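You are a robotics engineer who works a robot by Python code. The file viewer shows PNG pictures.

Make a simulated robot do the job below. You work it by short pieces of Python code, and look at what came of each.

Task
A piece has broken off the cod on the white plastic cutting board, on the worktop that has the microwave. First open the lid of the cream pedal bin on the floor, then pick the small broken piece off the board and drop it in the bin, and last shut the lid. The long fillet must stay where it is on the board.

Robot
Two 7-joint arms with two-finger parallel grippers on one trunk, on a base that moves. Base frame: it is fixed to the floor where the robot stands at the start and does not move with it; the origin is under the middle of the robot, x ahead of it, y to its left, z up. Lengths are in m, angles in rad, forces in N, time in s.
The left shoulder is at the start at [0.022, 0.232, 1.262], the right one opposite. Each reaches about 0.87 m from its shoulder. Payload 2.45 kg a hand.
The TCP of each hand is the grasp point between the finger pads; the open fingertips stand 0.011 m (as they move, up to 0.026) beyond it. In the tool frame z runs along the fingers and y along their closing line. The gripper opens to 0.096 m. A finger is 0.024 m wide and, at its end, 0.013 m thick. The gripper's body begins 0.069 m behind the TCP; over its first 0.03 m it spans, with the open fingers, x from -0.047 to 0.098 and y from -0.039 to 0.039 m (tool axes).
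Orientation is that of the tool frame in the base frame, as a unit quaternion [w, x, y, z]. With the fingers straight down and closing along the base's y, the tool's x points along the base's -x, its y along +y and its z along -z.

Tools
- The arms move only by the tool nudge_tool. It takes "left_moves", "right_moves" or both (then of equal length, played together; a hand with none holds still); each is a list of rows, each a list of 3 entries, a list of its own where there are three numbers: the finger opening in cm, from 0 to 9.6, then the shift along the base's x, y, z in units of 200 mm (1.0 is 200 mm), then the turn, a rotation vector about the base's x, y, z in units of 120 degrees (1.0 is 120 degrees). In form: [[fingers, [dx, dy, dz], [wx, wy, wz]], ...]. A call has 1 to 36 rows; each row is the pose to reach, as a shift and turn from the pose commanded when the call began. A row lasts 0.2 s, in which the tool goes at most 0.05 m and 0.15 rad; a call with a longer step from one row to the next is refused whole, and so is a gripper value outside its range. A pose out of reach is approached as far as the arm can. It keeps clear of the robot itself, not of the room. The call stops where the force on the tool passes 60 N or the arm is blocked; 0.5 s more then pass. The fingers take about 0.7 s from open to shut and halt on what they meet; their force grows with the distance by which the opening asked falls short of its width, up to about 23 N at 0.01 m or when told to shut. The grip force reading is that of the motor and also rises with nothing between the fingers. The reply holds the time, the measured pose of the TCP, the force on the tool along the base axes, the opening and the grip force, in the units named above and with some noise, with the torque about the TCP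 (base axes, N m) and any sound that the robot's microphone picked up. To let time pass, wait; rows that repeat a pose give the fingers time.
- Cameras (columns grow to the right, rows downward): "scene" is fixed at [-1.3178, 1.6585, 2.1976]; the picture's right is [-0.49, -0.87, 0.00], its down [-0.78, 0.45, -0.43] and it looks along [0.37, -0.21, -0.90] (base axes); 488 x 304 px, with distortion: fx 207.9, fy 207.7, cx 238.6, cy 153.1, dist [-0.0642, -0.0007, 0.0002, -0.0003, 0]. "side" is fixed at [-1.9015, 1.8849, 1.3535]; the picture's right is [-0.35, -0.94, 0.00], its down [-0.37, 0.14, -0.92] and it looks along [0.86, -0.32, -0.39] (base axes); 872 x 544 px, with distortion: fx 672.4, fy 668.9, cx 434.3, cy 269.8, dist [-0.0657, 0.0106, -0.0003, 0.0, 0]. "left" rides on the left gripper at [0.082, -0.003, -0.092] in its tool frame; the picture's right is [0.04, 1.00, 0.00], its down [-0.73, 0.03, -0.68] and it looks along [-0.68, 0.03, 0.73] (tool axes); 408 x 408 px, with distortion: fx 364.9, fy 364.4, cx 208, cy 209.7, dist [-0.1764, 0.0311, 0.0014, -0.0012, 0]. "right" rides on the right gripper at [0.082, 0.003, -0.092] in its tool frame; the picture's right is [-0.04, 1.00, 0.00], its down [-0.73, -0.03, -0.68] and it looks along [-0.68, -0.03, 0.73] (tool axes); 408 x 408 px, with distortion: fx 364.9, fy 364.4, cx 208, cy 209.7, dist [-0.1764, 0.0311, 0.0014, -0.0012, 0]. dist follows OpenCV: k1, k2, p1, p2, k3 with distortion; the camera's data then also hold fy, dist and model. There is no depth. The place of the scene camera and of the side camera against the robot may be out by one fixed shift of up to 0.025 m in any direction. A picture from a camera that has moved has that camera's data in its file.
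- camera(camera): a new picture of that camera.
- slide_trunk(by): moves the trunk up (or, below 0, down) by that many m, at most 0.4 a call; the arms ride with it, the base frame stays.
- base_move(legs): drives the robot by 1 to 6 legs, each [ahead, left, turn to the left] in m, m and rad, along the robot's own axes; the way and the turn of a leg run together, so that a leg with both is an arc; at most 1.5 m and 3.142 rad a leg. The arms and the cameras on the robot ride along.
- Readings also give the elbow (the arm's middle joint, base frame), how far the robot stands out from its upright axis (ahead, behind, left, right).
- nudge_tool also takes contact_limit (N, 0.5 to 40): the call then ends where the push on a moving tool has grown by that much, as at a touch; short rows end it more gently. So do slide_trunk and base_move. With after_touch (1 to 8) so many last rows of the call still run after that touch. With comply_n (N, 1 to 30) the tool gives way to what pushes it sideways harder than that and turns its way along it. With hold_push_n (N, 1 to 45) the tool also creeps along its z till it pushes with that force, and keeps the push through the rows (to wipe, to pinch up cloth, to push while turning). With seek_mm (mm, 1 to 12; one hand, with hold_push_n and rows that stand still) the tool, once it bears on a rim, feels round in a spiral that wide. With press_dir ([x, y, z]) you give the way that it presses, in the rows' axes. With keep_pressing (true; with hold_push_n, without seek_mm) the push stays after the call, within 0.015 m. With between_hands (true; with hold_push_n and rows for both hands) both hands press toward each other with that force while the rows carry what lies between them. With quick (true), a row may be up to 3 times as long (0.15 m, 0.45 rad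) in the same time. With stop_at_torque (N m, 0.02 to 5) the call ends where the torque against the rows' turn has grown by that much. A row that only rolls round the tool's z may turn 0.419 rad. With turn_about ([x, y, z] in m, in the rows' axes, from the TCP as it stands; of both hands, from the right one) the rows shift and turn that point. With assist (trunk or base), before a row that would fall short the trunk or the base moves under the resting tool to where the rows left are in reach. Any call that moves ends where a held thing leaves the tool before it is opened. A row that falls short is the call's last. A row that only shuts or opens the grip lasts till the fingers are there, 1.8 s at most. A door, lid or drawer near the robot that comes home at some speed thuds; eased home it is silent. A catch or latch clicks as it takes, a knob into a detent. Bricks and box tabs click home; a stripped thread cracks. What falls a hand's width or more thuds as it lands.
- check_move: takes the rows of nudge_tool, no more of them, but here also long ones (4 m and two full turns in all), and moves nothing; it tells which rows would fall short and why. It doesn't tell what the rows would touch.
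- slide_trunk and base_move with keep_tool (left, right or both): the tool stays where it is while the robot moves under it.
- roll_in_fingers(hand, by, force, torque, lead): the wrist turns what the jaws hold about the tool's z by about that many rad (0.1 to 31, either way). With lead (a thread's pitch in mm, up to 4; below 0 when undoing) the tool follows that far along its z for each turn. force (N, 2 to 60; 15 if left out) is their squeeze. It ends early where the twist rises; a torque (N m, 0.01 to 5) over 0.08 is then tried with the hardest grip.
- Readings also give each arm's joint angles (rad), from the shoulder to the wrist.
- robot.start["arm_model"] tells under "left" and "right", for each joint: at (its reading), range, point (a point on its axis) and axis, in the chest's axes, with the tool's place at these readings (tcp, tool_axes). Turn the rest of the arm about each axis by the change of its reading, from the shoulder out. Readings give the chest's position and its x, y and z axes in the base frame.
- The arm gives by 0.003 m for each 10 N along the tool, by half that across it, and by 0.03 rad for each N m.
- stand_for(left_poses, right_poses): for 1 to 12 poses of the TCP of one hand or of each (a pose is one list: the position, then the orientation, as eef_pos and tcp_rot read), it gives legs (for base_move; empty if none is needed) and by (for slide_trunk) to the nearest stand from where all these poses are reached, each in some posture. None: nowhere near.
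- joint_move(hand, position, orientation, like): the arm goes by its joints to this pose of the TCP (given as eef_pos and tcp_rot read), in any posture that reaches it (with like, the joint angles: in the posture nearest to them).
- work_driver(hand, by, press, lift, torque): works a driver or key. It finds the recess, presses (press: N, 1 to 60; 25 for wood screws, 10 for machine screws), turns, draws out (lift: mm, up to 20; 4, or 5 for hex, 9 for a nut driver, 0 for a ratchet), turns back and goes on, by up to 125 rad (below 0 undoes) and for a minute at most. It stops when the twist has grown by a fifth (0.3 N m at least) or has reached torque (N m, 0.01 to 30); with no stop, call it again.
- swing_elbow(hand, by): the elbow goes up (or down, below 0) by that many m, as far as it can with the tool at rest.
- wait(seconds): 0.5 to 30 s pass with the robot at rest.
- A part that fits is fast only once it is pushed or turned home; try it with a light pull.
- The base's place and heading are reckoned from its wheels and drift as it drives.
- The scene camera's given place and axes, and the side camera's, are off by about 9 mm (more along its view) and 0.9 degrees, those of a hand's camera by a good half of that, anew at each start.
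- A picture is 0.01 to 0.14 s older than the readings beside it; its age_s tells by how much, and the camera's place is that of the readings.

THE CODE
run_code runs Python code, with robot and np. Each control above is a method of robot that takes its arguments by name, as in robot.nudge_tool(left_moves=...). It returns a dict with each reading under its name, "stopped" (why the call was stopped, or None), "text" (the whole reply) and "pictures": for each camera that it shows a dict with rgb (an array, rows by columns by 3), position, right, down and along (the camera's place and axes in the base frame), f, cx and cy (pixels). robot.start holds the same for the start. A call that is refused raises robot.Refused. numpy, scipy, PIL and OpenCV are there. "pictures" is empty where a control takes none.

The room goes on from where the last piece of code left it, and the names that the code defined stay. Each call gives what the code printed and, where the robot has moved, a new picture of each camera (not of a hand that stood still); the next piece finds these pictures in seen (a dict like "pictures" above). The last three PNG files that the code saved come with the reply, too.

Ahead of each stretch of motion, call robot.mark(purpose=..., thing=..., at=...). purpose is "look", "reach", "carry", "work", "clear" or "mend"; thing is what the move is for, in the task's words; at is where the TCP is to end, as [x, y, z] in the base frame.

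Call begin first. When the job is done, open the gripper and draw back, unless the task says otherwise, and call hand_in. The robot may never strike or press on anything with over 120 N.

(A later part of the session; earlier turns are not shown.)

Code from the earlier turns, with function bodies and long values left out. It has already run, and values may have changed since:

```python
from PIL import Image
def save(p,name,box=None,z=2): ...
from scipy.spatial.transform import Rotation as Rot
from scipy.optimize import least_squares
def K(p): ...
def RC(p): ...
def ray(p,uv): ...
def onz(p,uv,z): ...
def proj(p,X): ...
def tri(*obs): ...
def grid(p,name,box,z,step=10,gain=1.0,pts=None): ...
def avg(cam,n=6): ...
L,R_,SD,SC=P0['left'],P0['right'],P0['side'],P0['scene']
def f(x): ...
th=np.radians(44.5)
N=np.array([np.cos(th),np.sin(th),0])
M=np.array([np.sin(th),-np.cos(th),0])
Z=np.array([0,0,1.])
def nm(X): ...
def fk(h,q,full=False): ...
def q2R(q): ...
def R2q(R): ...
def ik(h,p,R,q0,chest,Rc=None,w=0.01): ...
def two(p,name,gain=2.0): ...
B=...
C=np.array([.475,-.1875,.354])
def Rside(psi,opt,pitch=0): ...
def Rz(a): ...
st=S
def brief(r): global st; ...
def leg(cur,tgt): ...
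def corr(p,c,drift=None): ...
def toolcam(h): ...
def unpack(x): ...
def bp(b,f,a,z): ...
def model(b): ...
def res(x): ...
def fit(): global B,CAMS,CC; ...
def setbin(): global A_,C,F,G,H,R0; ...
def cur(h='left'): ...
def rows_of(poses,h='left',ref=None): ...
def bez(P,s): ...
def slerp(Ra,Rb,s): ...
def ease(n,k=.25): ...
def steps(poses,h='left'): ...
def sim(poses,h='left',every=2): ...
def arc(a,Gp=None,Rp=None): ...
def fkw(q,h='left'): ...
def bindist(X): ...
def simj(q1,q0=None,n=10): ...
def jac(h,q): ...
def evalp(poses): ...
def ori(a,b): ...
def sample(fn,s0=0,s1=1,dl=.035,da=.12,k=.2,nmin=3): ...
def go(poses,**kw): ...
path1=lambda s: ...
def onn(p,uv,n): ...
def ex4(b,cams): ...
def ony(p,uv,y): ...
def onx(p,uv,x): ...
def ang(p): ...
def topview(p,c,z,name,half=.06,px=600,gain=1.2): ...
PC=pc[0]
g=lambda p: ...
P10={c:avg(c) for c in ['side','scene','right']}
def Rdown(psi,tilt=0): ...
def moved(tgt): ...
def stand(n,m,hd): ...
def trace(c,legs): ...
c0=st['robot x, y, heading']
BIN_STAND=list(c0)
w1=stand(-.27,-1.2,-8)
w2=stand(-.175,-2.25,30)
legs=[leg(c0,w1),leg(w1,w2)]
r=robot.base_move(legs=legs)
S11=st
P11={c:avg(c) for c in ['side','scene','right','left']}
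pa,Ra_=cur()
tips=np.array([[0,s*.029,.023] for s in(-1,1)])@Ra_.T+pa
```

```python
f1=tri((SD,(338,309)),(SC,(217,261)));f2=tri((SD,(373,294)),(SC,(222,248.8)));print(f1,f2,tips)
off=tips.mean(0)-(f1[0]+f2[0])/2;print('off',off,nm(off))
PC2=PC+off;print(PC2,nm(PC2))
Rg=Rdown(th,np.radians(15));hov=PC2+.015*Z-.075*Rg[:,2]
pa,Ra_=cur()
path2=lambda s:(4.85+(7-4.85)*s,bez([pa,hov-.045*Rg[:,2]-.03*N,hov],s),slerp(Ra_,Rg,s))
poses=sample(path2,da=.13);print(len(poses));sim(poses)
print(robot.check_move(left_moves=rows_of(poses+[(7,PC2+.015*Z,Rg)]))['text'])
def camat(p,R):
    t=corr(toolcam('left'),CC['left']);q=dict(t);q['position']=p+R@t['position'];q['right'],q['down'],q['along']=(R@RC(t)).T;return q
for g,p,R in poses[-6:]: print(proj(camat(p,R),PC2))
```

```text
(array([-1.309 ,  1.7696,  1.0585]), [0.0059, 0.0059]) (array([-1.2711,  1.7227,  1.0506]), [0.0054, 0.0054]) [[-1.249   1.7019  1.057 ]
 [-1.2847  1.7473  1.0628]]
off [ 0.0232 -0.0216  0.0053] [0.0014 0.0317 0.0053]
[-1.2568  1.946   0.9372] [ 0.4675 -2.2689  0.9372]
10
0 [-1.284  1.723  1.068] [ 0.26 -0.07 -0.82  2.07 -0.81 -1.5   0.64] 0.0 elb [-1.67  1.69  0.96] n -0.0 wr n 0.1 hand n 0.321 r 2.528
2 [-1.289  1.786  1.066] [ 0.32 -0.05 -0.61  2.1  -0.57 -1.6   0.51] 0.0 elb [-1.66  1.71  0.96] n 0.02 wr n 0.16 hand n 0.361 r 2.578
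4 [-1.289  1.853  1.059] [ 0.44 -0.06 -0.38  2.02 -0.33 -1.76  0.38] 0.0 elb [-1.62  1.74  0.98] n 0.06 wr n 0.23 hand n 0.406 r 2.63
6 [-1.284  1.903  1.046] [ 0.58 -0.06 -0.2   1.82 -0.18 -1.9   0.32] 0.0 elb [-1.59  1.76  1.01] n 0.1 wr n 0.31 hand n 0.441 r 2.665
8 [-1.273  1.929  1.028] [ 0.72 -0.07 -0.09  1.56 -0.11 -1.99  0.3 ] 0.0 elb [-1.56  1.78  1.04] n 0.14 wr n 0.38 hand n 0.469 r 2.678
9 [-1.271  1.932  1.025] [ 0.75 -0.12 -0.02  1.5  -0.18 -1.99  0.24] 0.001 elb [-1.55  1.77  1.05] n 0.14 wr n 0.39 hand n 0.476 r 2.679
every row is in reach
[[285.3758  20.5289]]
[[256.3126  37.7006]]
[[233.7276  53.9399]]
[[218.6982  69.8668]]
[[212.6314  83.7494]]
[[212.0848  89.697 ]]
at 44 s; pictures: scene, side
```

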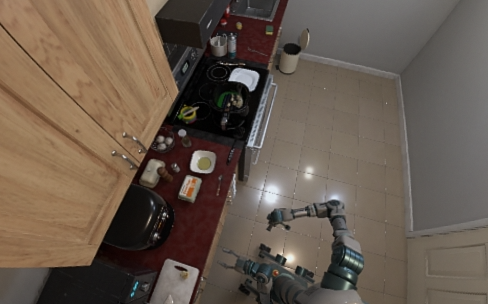

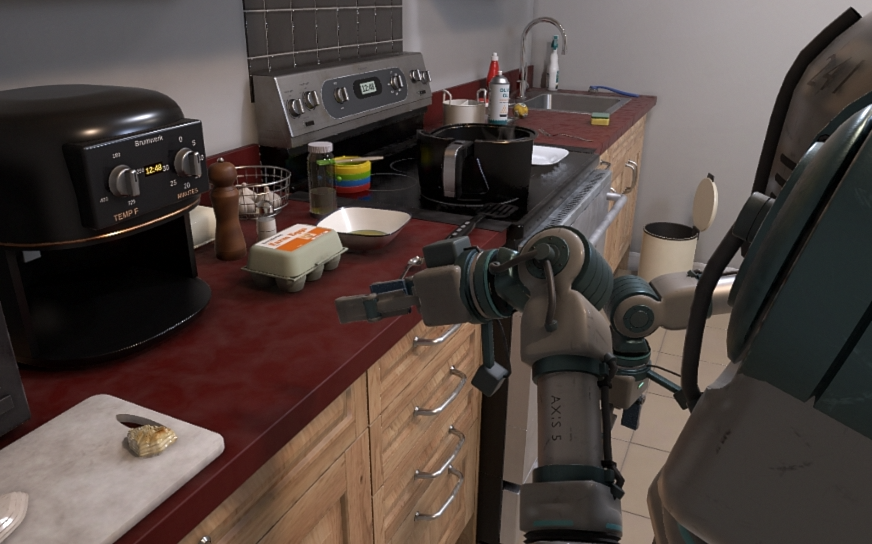

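```python
robot.mark(purpose='reach',thing='small broken piece of cod',at=(PC2+.015*Z).tolist())
r=go(sample(path2,dl=.03,da=.11,k=.25))
S12=st;P12={c:avg(c) for c in ['side','scene','left']}
c12=corr(P12['left'],CC['left'])
grid(c12,'a.png',(90,0,408,230),4,10,gain=1.1,pts=[PC2])
grid(P12['side'],'b.png',(40,260,280,480),4.5,10,gain=1.3)
```

```text
stopped: None
  t 47.5
  left_eef_pos [-1.2692, 1.9302, 1.0247]
  left_tcp_rot [0.12, -0.375, 0.918, 0.048]
  left_ft_force [0.3, -0.2, -0.3]
  left_ft_torque [-0.02, -0.04, 0.03]
  left_finger_gap 0.069
  left_grasp_force 0.0
  left_joint angles [0.744, -0.082, -0.056, 1.52, -0.119, -2.007, 0.281]
  left_elbow [-1.5506, 1.7773, 1.0504]
  right_eef_pos [-1.2469, 1.357, 0.778]
  trunk travel left (down, up) [-0.449, 0.118]
  robot x, y, heading [-1.6841, 1.4688, 0.524]
  stands out [0.62, 0.306, 0.29, 0.574]
  chest position [-1.6787, 1.4681, 1.2811]
  extra left joints allow a turn about the tool's z of [4.014, -1.571]
  err [ 0.0014 -0.0022  0.0001] [-0.003  0.001 -0.001]
at 47 s; pictures: scene, left, side, a.png, b.png
```

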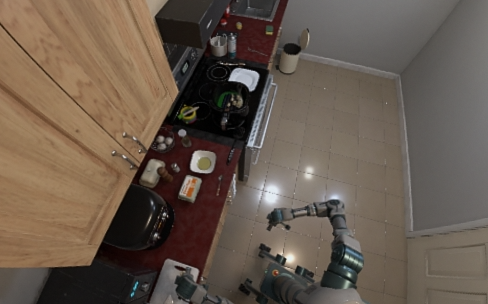

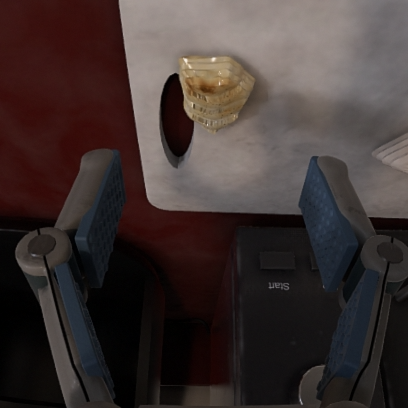

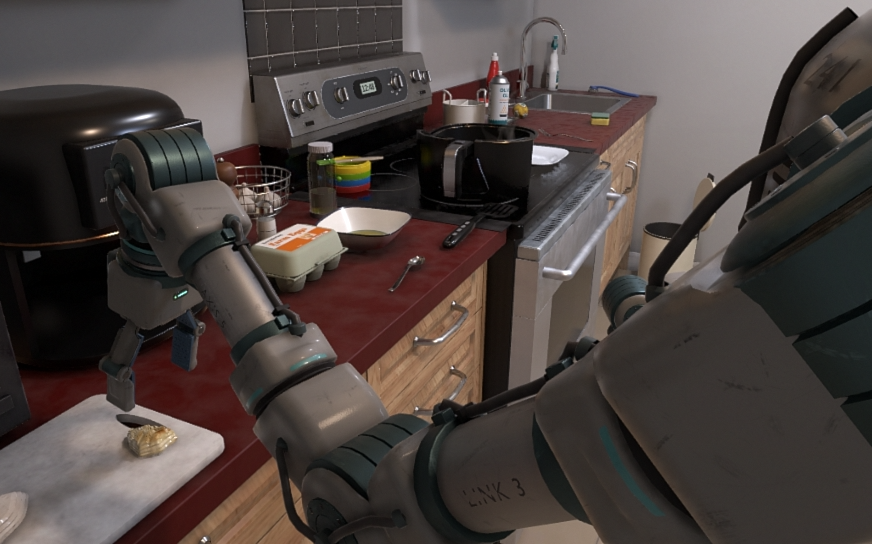

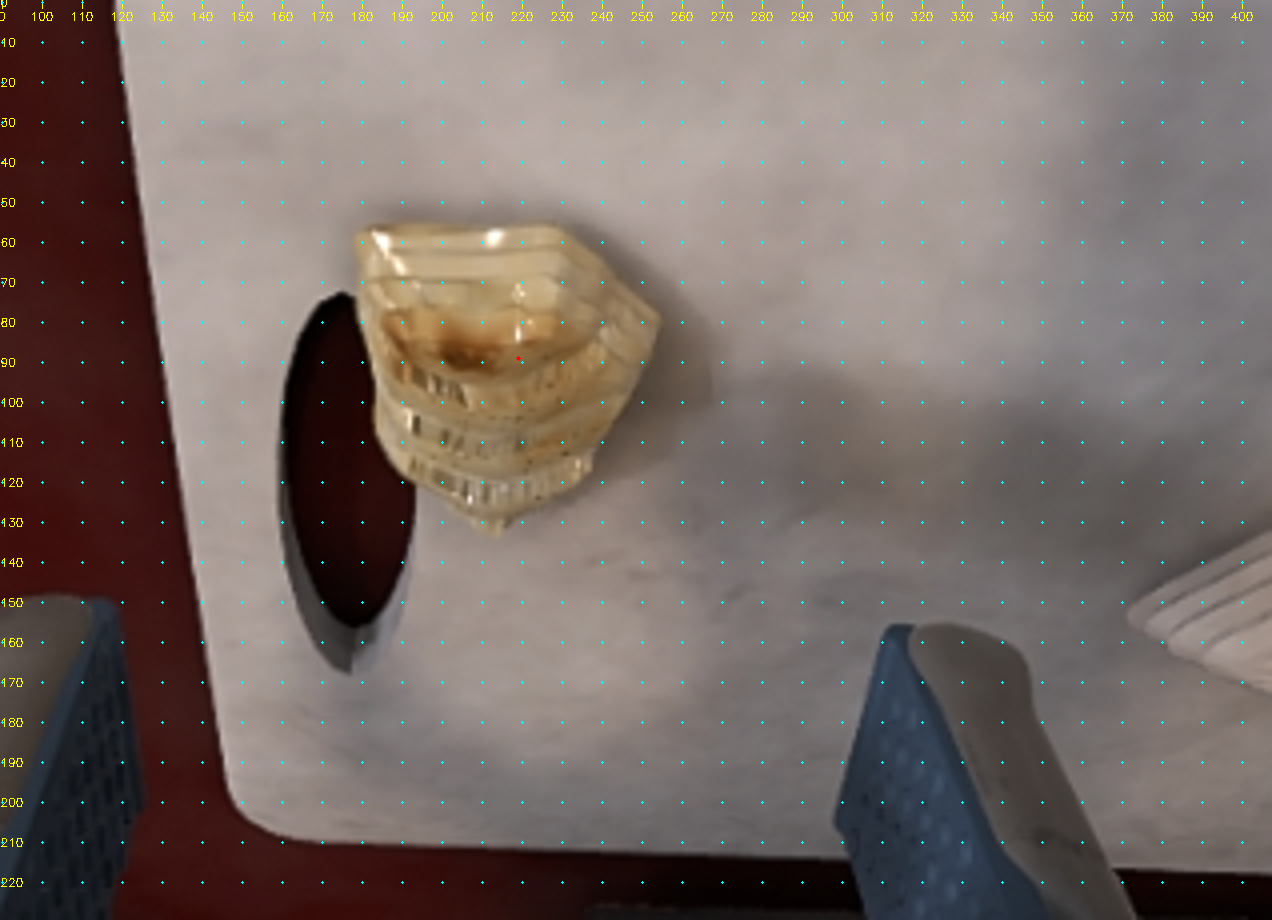

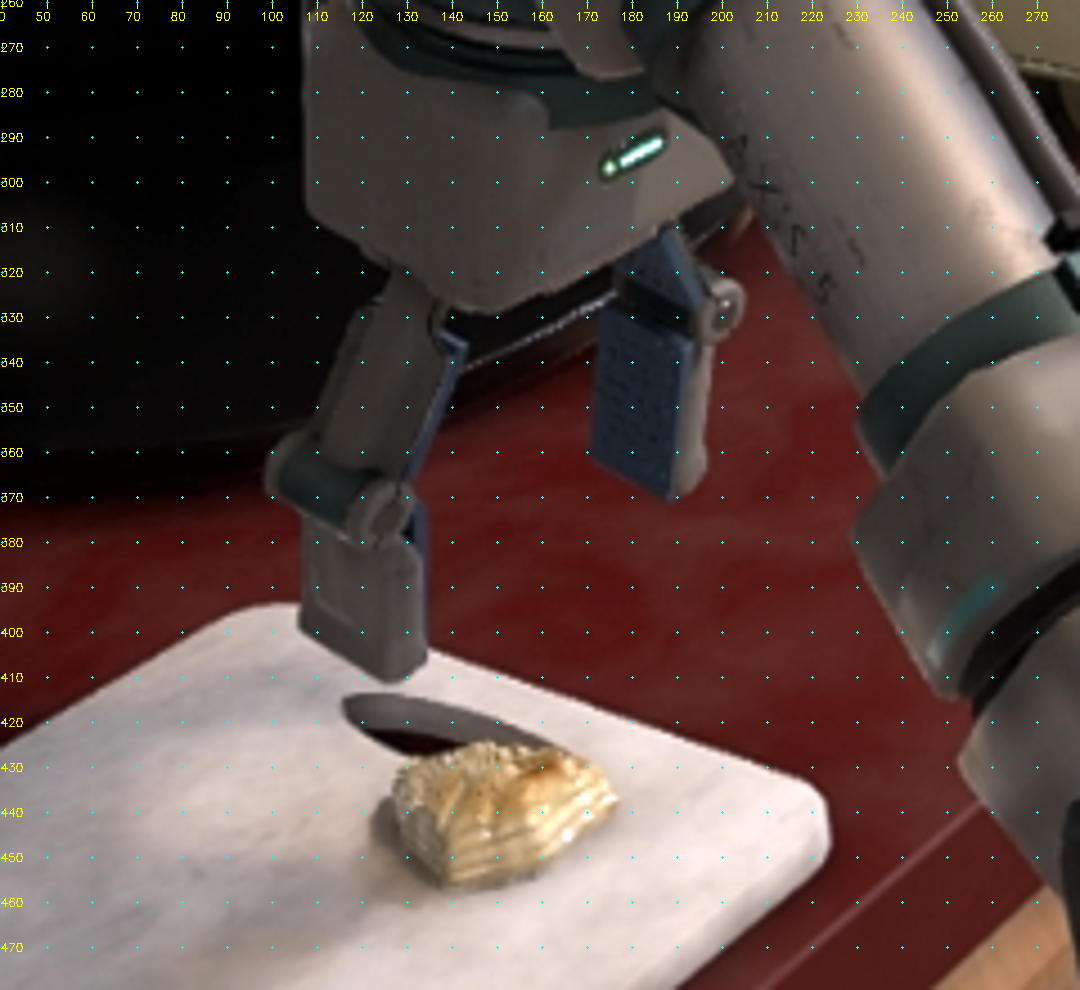

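```python
tc=corr(toolcam('left'),CC['left']);tz=onx(tc,(119,150),.0117)[2];print('tip z',tz)
def W(s,x): return np.array(s['left_eef_pos'])+q2R(s['left_tcp_rot'])@np.array(x)
KN=[(W(S12,[.012,-.0345,tz]),(188.5,371)),(W(S12,[-.012,-.0345,tz]),(170.7,361.7)),(W(S12,[.012,.0345,tz]),(134.7,406.3)),(W(S11,[-.012,-.0242,.023]),(369.3,285)),(W(S11,[.012,.036,.023]),(340,323.3))]
SH={'hole':((176.5,168),(115.5,415)),'A':((180,56),(177,437)),'B':((229,56),(158,452)),'C':((255,79),(139,456)),'spot':((204,87),(161,430)),'D':((237,117),(128,438))}
def sidecam(x):
    q=dict(SD);q['position']=SD['position']+x[:3];q['right'],q['down'],q['along']=(Rot.from_rotvec(x[3:6]).as_matrix()@RC(SD)).T;return q
def f(x):
    q=sidecam(x);r=list(x[3:6]/[.012,.012,.025])
    for X,uv in KN: r+=list((proj(q,X)[0]-uv)/1.)
    for k,(a,b) in SH.items(): r.append(tri((c12,a),(q,b))[1][0]*0+np.dot(np.cross(ray(c12,a)[1],ray(q,b)[1]),c12['position']-q['position'])/.0015)
    r+=list((onz(c12,SH['hole'][0],x[6])-onz(q,SH['hole'][1],x[6]))[:2]/.0015)
    for hs,ss in[([(118,0),(146,195)],[(112,395.3),(218,432.3)]),([(170,210.3),(297,214.7)],[(90,396.3),(0,449)])]:
        a,b=[onz(q,uv,x[6]) for uv in ss];n=np.cross(b-a,Z);n/=np.linalg.norm(n)
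        r+=[(onz(c12,uv,x[6])-a)@n/.0015 for uv in hs]
    return np.array(r)
s=least_squares(f,np.r_[off,0,0,0,.927],x_scale=.01);print(s.x,s.fun.round(1),np.sqrt(np.linalg.inv(s.jac.T@s.jac)[6,6]))
SD2=sidecam(s.x);ZB=s.x[6]
for k,(a,b) in SH.items(): print(k,nm(tri((c12,a),(SD2,b))[0]))
Image.fromarray(np.hstack([topview(c12,PC2,ZB+.007,None,gain=1),topview(SD2,PC2,ZB+.007,None)])).save('a.png');print(nm(PC2))
```

```text
tip z 0.019499875991960902
[ 0.0205 -0.0094  0.0067 -0.0067 -0.0022 -0.002   0.9233] [-0.6 -0.2 -0.1 -0.6  0.2 -0.7 -0.8  0.5 -0.3  0.4  0.1 -0.2  0.1 -0.
  0.   0.5 -0.1 -0.1  0.6  0.5 -0.4  0.8 -0.   0.2 -0.7] 0.0022112720906518786
hole [ 0.5528 -2.2435  0.9221]
A [ 0.4548 -2.2484  0.9277]
B [ 0.4562 -2.2736  0.925 ]
C [ 0.4679 -2.2883  0.9266]
spot [ 0.4619 -2.2609  0.9427]
D [ 0.4887 -2.2804  0.9361]
[ 0.4675 -2.2689  0.9372]
at 47 s; pictures: a.png
```

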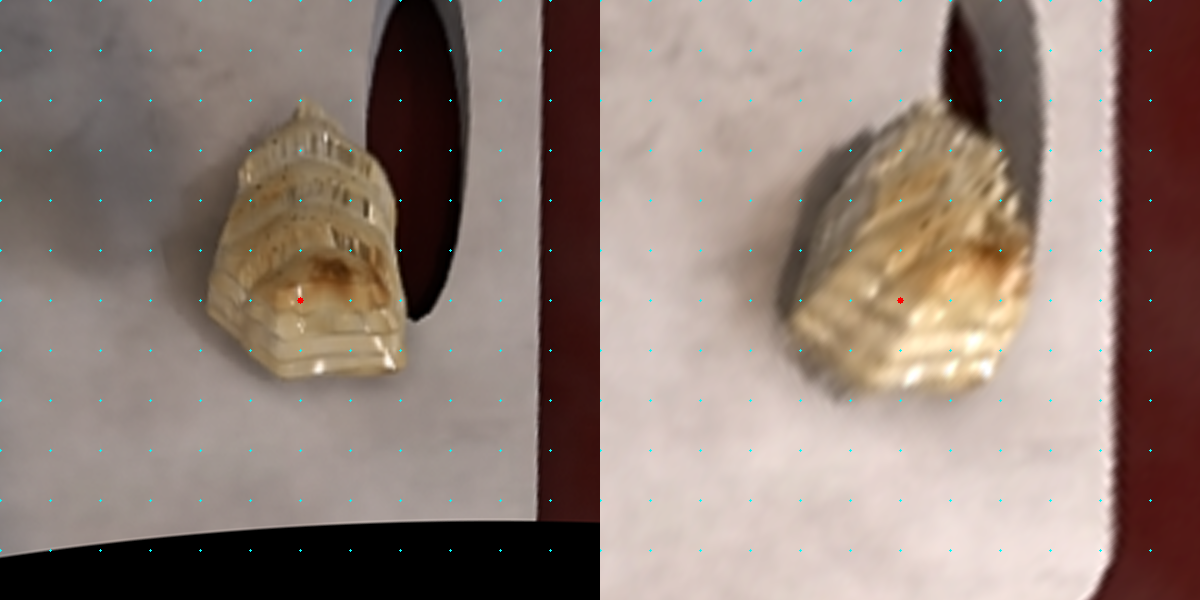

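```python
Rg=Rdown(th+np.radians(3),np.radians(10));GP=.470*N-2.2685*M+.953*Z
pa,Ra_=cur()
robot.mark(purpose='reach',thing='small broken piece of cod',at=GP.tolist())
r=go([(6.9-.9*s,pa+(GP-pa)*s,slerp(Ra_,Rg,s)) for s in ease(7,.45)])
S13=st;P13={c:avg(c) for c in ['side','left']}
c13=corr(P13['left'],CC['left']);FP=[tri((c12,a),(SD2,b))[0] for a,b in SH.values()]
grid(c13,'a.png',(90,90,350,300),4.5,10,gain=1.1,pts=FP)
grid(P13['side'],'b.png',(70,360,240,490),6,10,gain=1.3)
```

```text
stopped: None
  t 49.2
  left_eef_pos [-1.2545, 1.9482, 0.9533]
  left_tcp_rot [0.081, -0.401, 0.912, 0.036]
  left_ft_force [0.4, -0.3, 0.1]
  left_ft_torque [0.0, -0.03, 0.04]
  left_finger_gap 0.06
  left_grasp_force 0.0
  left_joint angles [0.752, -0.077, -0.016, 1.267, -0.112, -1.845, 0.326]
  left_elbow [-1.549, 1.7855, 1.0497]
  right_eef_pos [-1.2469, 1.357, 0.778]
  trunk travel left (down, up) [-0.449, 0.118]
  robot x, y, heading [-1.6841, 1.4688, 0.524]
  stands out [0.649, 0.306, 0.29, 0.574]
  chest position [-1.6786, 1.4682, 1.2811]
  extra left joints allow a turn about the tool's z of [4.014, -2.094]
  err [0.0003 0.0008 0.0003] [ 0.003 -0.001 -0.   ]
at 49 s; pictures: scene, left, side, a.png, b.png
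```

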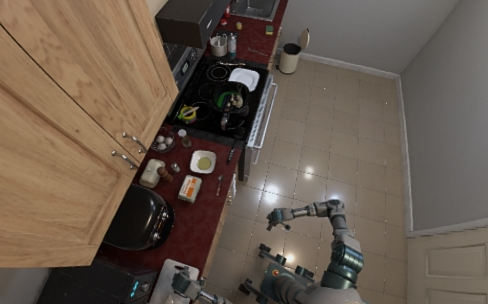

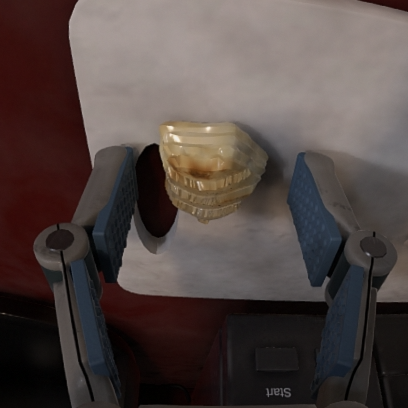

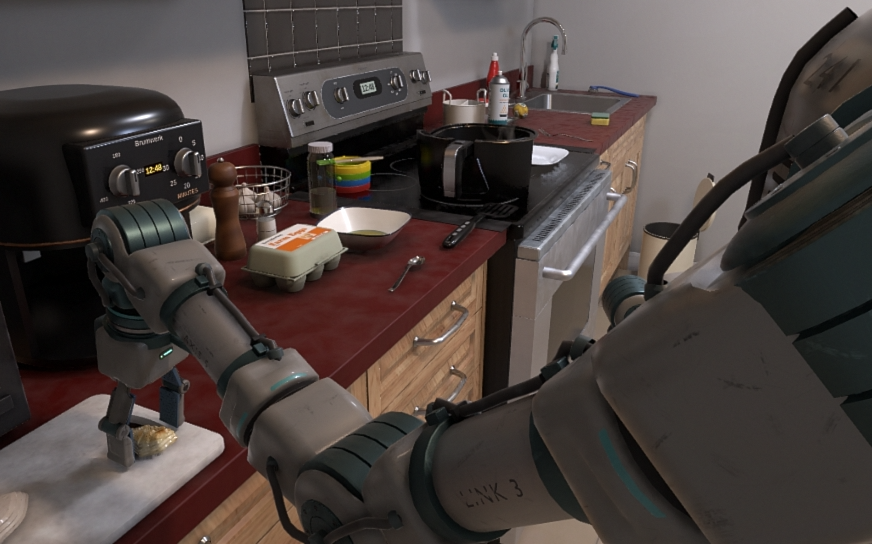

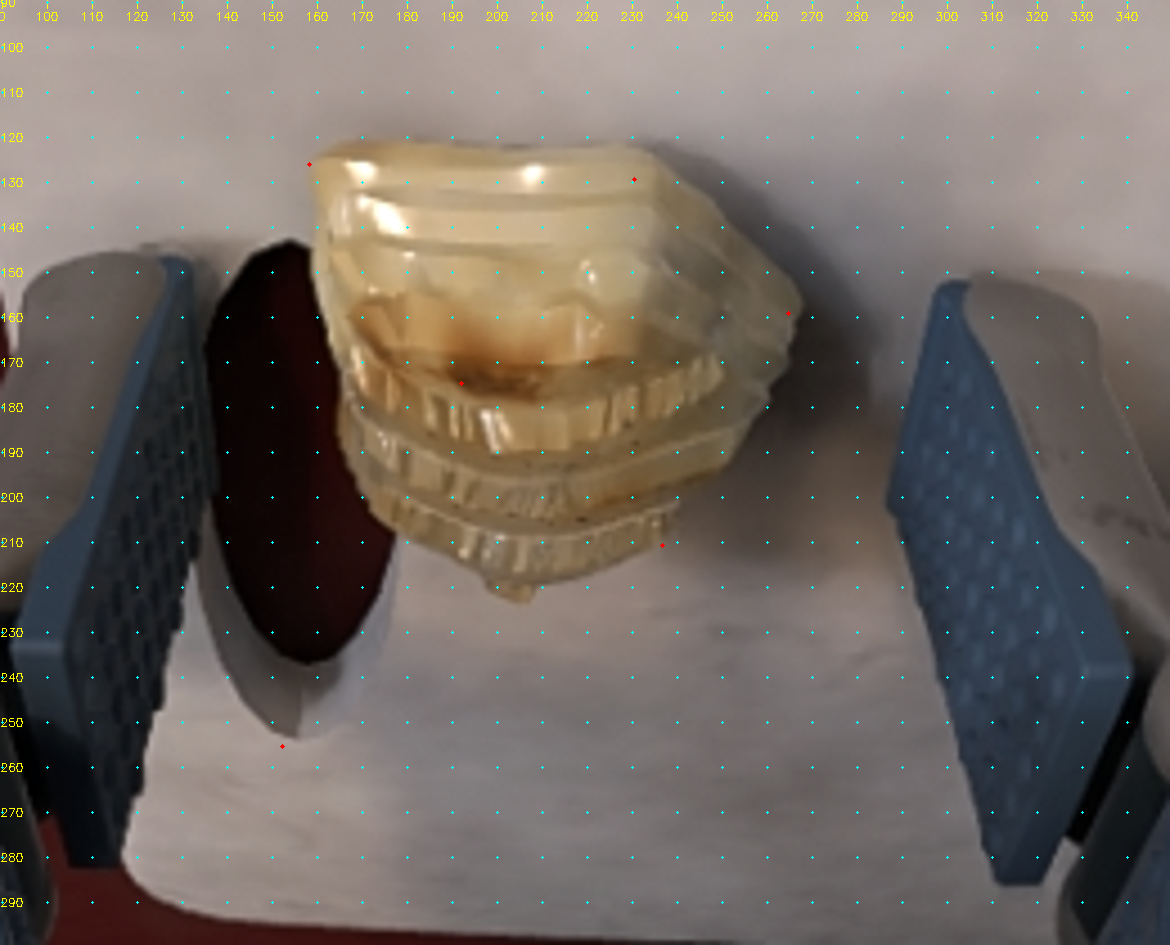

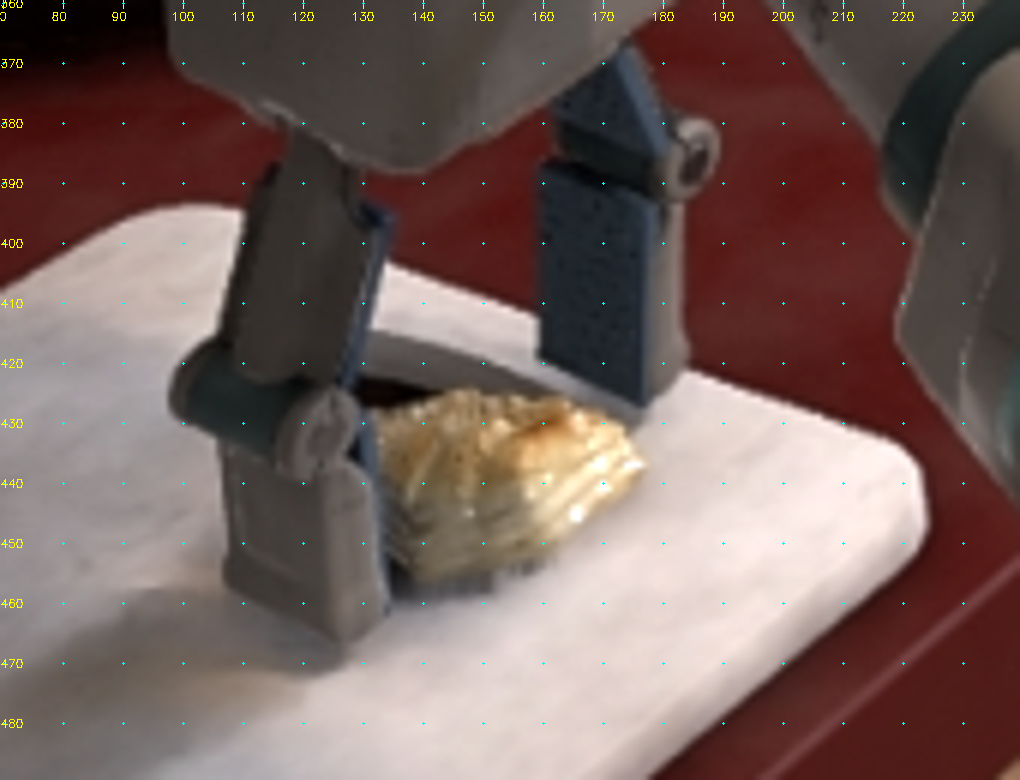

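```python
r=robot.nudge_tool(left_moves=[[3.2,[0,0,0],[0,0,0]]]);brief(r)
P14={c:avg(c,3) for c in ['side','left']}
grid(P14['left'],'a.png',(90,90,350,300),4,10,gain=1.1)
grid(P14['side'],'b.png',(70,360,240,490),5,10,gain=1.3)
```

```text
stopped: None
  t 50.0
  left_eef_pos [-1.2545, 1.9481, 0.9534]
  left_tcp_rot [0.08, -0.401, 0.912, 0.036]
  left_ft_force [-0.8, -0.6, -0.5]
  left_ft_torque [-0.02, 0.02, 0.02]
  left_finger_gap 0.0321
  left_grasp_force 1.0
  left_joint angles [0.754, -0.077, -0.017, 1.265, -0.112, -1.845, 0.326]
  left_elbow [-1.549, 1.7855, 1.0497]
  right_eef_pos [-1.2469, 1.357, 0.778]
  trunk travel left (down, up) [-0.449, 0.118]
  robot x, y, heading [-1.6841, 1.4688, 0.524]
  stands out [0.649, 0.306, 0.29, 0.574]
  chest position [-1.6787, 1.4682, 1.2811]
  extra left_mean force [-0.15, -0.22, 0.42]
  extra right_mean force [0.12, -0.07, -0.08]
  extra left joints allow a turn about the tool's z of [4.014, -2.094]
at 50 s; pictures: scene, left, side, a.png, b.png
```

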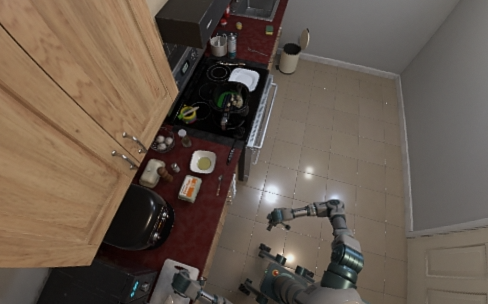

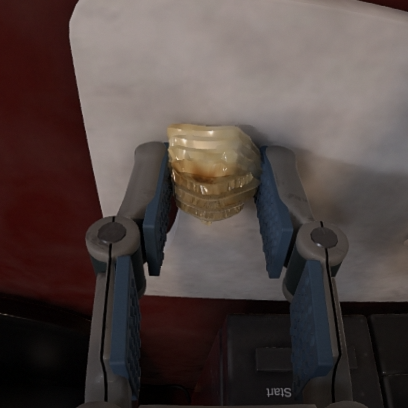

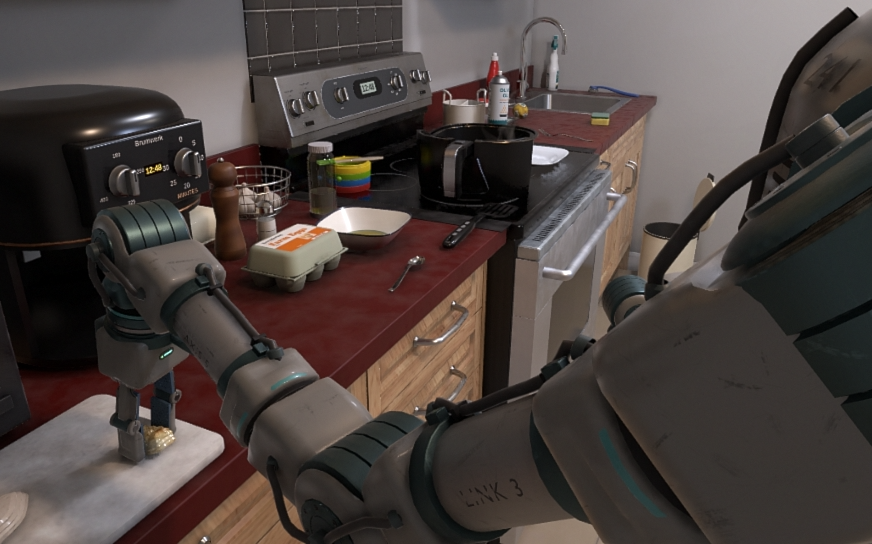

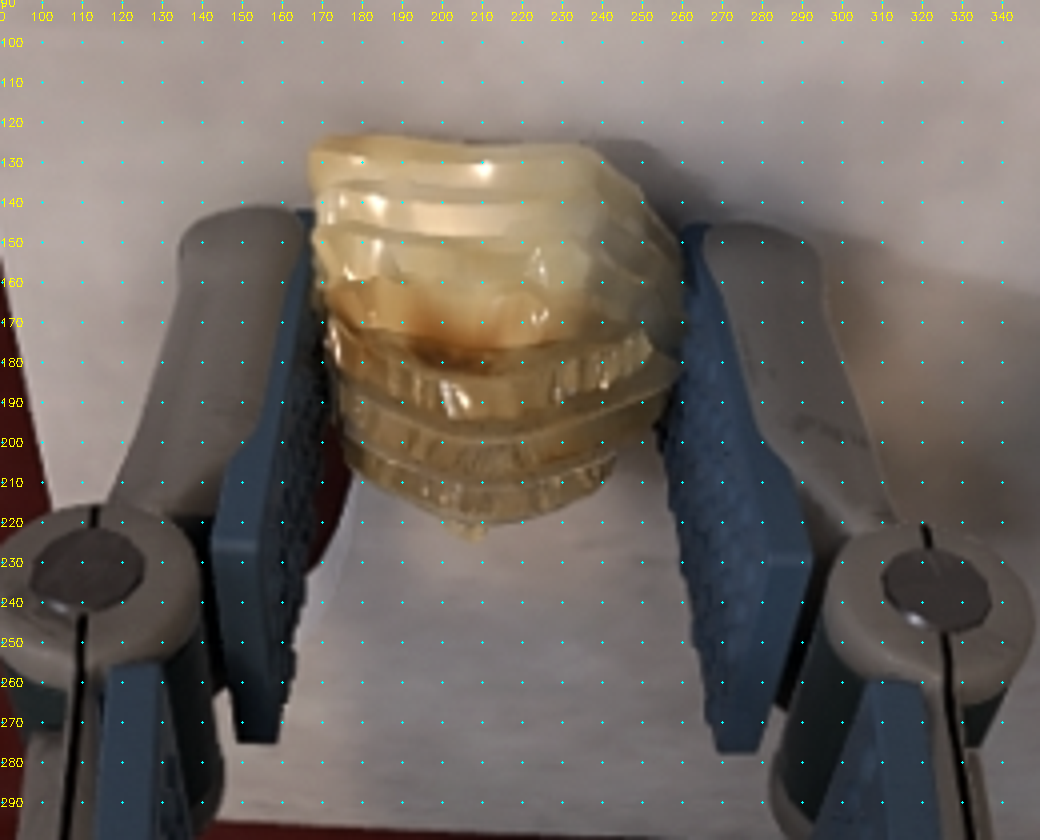

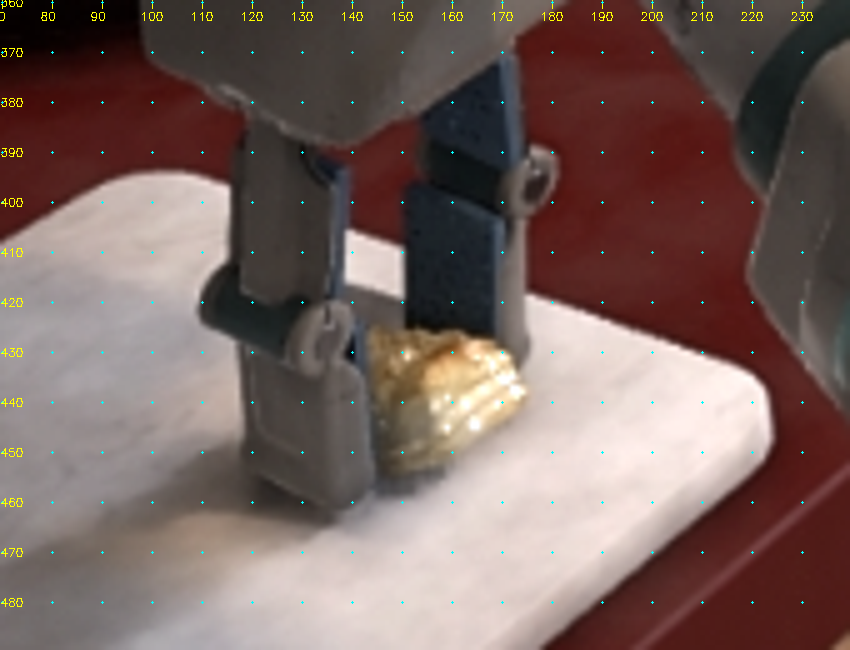

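```python
pa,Ra_=cur();x,y,h=st['robot x, y, heading']
pe=np.array([x,y,1.03])+Rz(h)@np.array([.58,.18,0]);Re=Rdown(th,np.radians(22));print(nm(pe))
path3=lambda s:(2.8,bez([pa,pa+.06*Z,pe],s),slerp(Ra_,Re,s))
poses=[(2.8,pa,Ra_)]+[path3(s) for s in ease(7,.45)];sim(poses)
ck=robot.check_move(left_moves=rows_of(poses))['text'];print(ck)
if 'every row' in ck:
    robot.mark(purpose='carry',thing='small broken piece of cod',at=(C+.33*Z).tolist())
    r=go(poses)
    S15=st;P15={c:avg(c,3) for c in ['side','left']}
    grid(P15['left'],'a.png',(90,90,350,300),4,10,gain=1.1)
    grid(P15['side'],'b.png',(90,290,290,490),4.5,10,gain=1.3)
```

```text
[ 0.4349 -2.2573  1.03  ]
0 [-1.254  1.948  0.953] [ 0.76 -0.08 -0.02  1.25 -0.11 -1.83  0.33] 0.0 elb [-1.55  1.78  1.05] n 0.15 wr n 0.43 hand n 0.507 r 2.681
2 [-1.255  1.947  0.974] [ 0.76 -0.08 -0.03  1.32 -0.12 -1.86  0.32] 0.0 elb [-1.55  1.78  1.05] n 0.15 wr n 0.43 hand n 0.502 r 2.68
4 [-1.261  1.936  1.011] [ 0.72 -0.08 -0.06  1.49 -0.14 -1.92  0.31] 0.0 elb [-1.55  1.78  1.04] n 0.14 wr n 0.4 hand n 0.482 r 2.675
6 [-1.27   1.919  1.028] [ 0.68 -0.09 -0.1   1.62 -0.16 -1.95  0.31] 0.0 elb [-1.56  1.77  1.03] n 0.13 wr n 0.36 hand n 0.458 r 2.668
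7 [-1.272  1.915  1.03 ] [ 0.66 -0.09 -0.11  1.65 -0.16 -1.95  0.31] 0.0 elb [-1.56  1.77  1.03] n 0.12 wr n 0.36 hand n 0.454 r 2.666
every row is in reach
stopped: None
  t 52.2
  left_eef_pos [-1.2727, 1.9144, 1.0297]
  left_tcp_rot [0.176, -0.374, 0.908, 0.07]
  left_ft_force [0.7, 0.5, -0.4]
  left_ft_torque [0.05, -0.01, -0.02]
  left_finger_gap 0.0263
  left_grasp_force 2.8
  left_joint angles [0.66, -0.094, -0.105, 1.669, -0.164, -1.962, 0.305]
  left_elbow [-1.5665, 1.7673, 1.0268]
  right_eef_pos [-1.2469, 1.357, 0.778]
  trunk travel left (down, up) [-0.449, 0.118]
  robot x, y, heading [-1.6841, 1.4688, 0.524]
  stands out [0.607, 0.307, 0.291, 0.574]
  chest position [-1.6789, 1.4679, 1.2811]
  extra left joints allow a turn about the tool's z of [4.189, -1.222]
  err [-0.0007 -0.0004 -0.0003] [-0.005 -0.001  0.004]
at 52 s; pictures: scene, left, side, a.png, b.png
```

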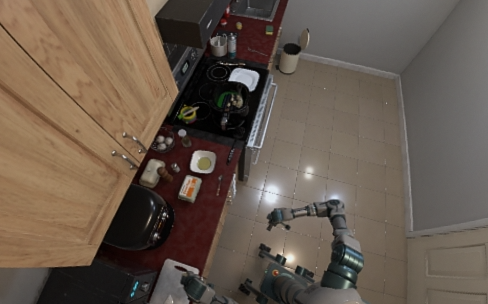

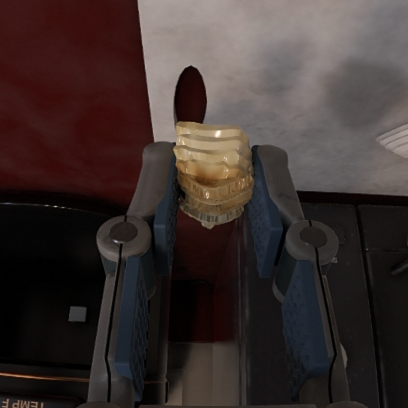

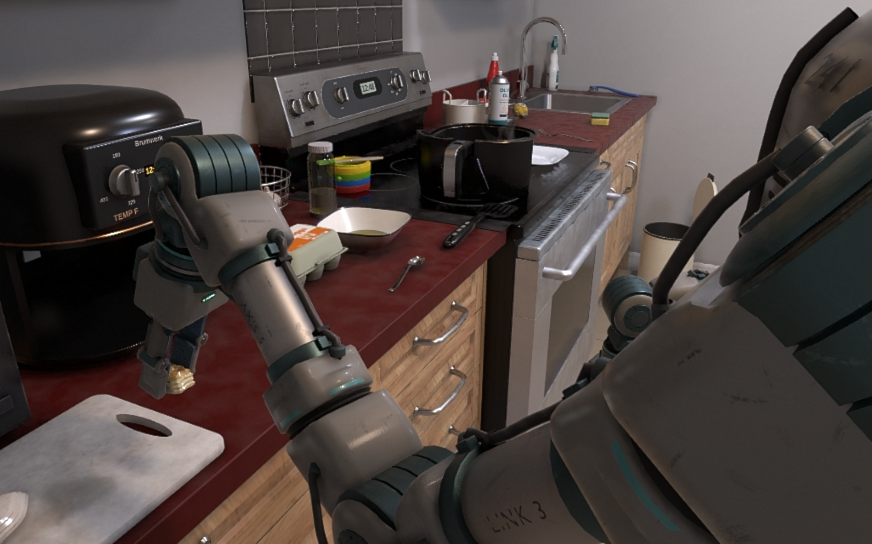

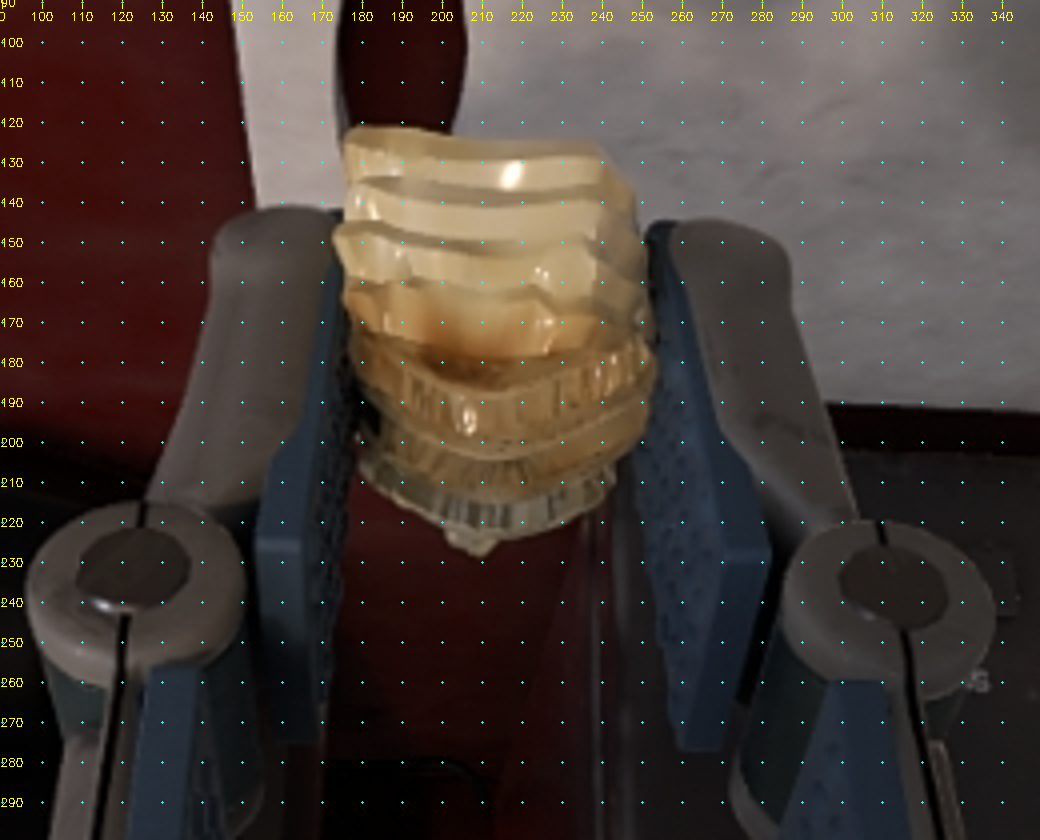

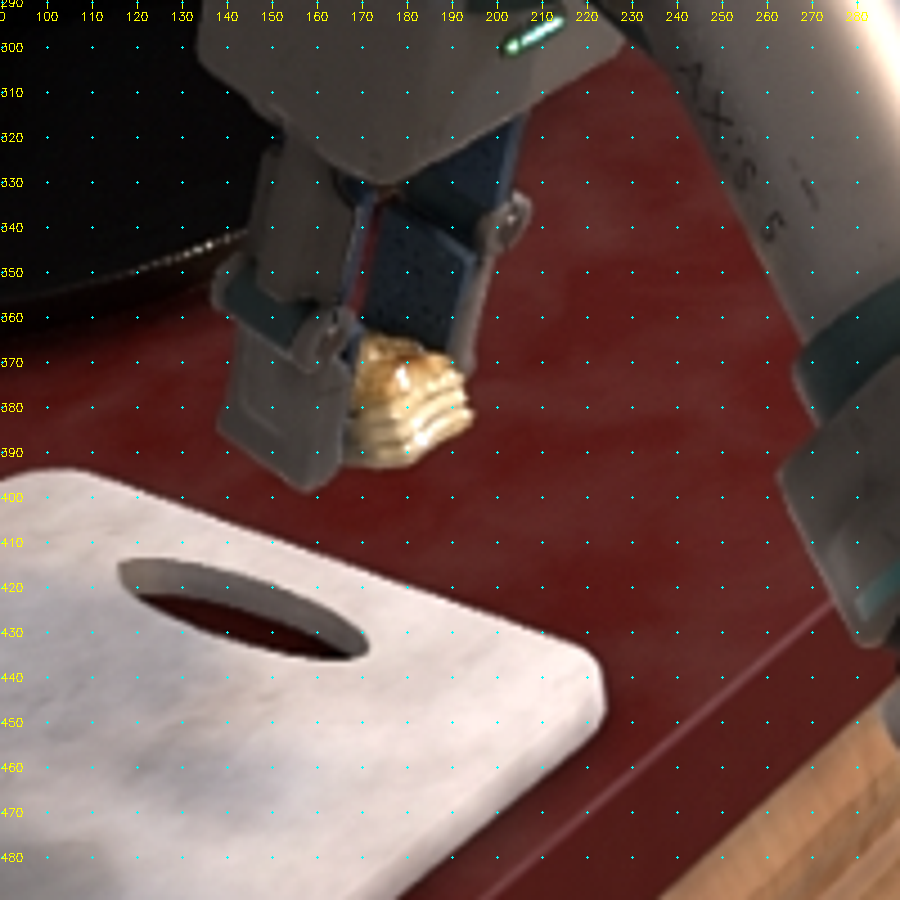

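```python
c0=st['robot x, y, heading'];w1=stand(-.29,-1.2,-10)
w2=[BIN_STAND[0]-.025*np.cos(BIN_STAND[2]),BIN_STAND[1]-.025*np.sin(BIN_STAND[2]),BIN_STAND[2]]
legs=[leg(c0,w1),leg(w1,w2)];print(legs);trace(c0,legs)
robot.mark(purpose='carry',thing='small broken piece of cod',at=(C+.33*Z).tolist())
r=robot.base_move(legs=legs);brief(r);print(w2)
S16=st;P16={c:avg(c) for c in ['side','right','left']}
ring=lambda z,r:[bp(B,r*np.cos(a),r*np.sin(a),z) for a in np.radians(np.arange(0,360,10))]
def vis(p,X): X=np.array(X);c=(X-p['position'])@RC(p);return X[(c[:,2]>0)&(np.hypot(c[:,0],c[:,1])<c[:,2]*.95)]
c=corr(P16['right'],CC['right']);v=vis(c,ring(0,B['rb']));grid(c,'a.png',(0,0,408,408),2.5,20,gain=1.5,pts=v if len(v) else None)
c=corr(P10['right'],CC['right']);grid(c,'b.png',(0,0,408,408),2.5,20,gain=1.5,pts=vis(c,ring(0,B['rb'])))
```

```text
[[0.49458718356280384, -0.9331875546785319, -0.698532925199433], [1.1275500501942894, -0.33373131559590125, -0.35146707480056705]]
[-0.14 -2.02] 22
[-0.13 -1.81] 14
[-0.16 -1.6 ] 6
[-0.21 -1.39] -2
[-0.29 -1.2 ] -10
[-0.22 -0.98] -14
[-0.17 -0.75] -18
[-0.13 -0.51] -22
[-0.11 -0.28] -26
[-0.11 -0.04] -30
stopped: None
  t 63.6
  left_eef_pos [0.4406, -0.1859, 1.0304]
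  left_tcp_rot [0.187, 0.143, 0.971, -0.028]
  left_ft_force [0.1, 0.4, -0.1]
  left_ft_torque [0.02, 0.0, -0.02]
  left_finger_gap 0.0263
  left_grasp_force 2.3
  left_joint angles [0.661, -0.094, -0.105, 1.667, -0.164, -1.962, 0.305]
  left_elbow [0.1664, -0.0028, 1.0289]
  right_eef_pos [-0.0396, -0.475, 0.7775]
  trunk travel left (down, up) [-0.449, 0.118]
  robot x, y, heading [-0.1481, -0.0392, -0.553]
  stands out [0.608, 0.308, 0.291, 0.574]
  chest position [-0.146, -0.042, 1.2805]
  extra cut short leg 1
[np.float64(-0.1082205574009967), np.float64(-0.04414804805338203), -0.526]
at 64 s; pictures: scene, right, left, side, a.png, b.png
```

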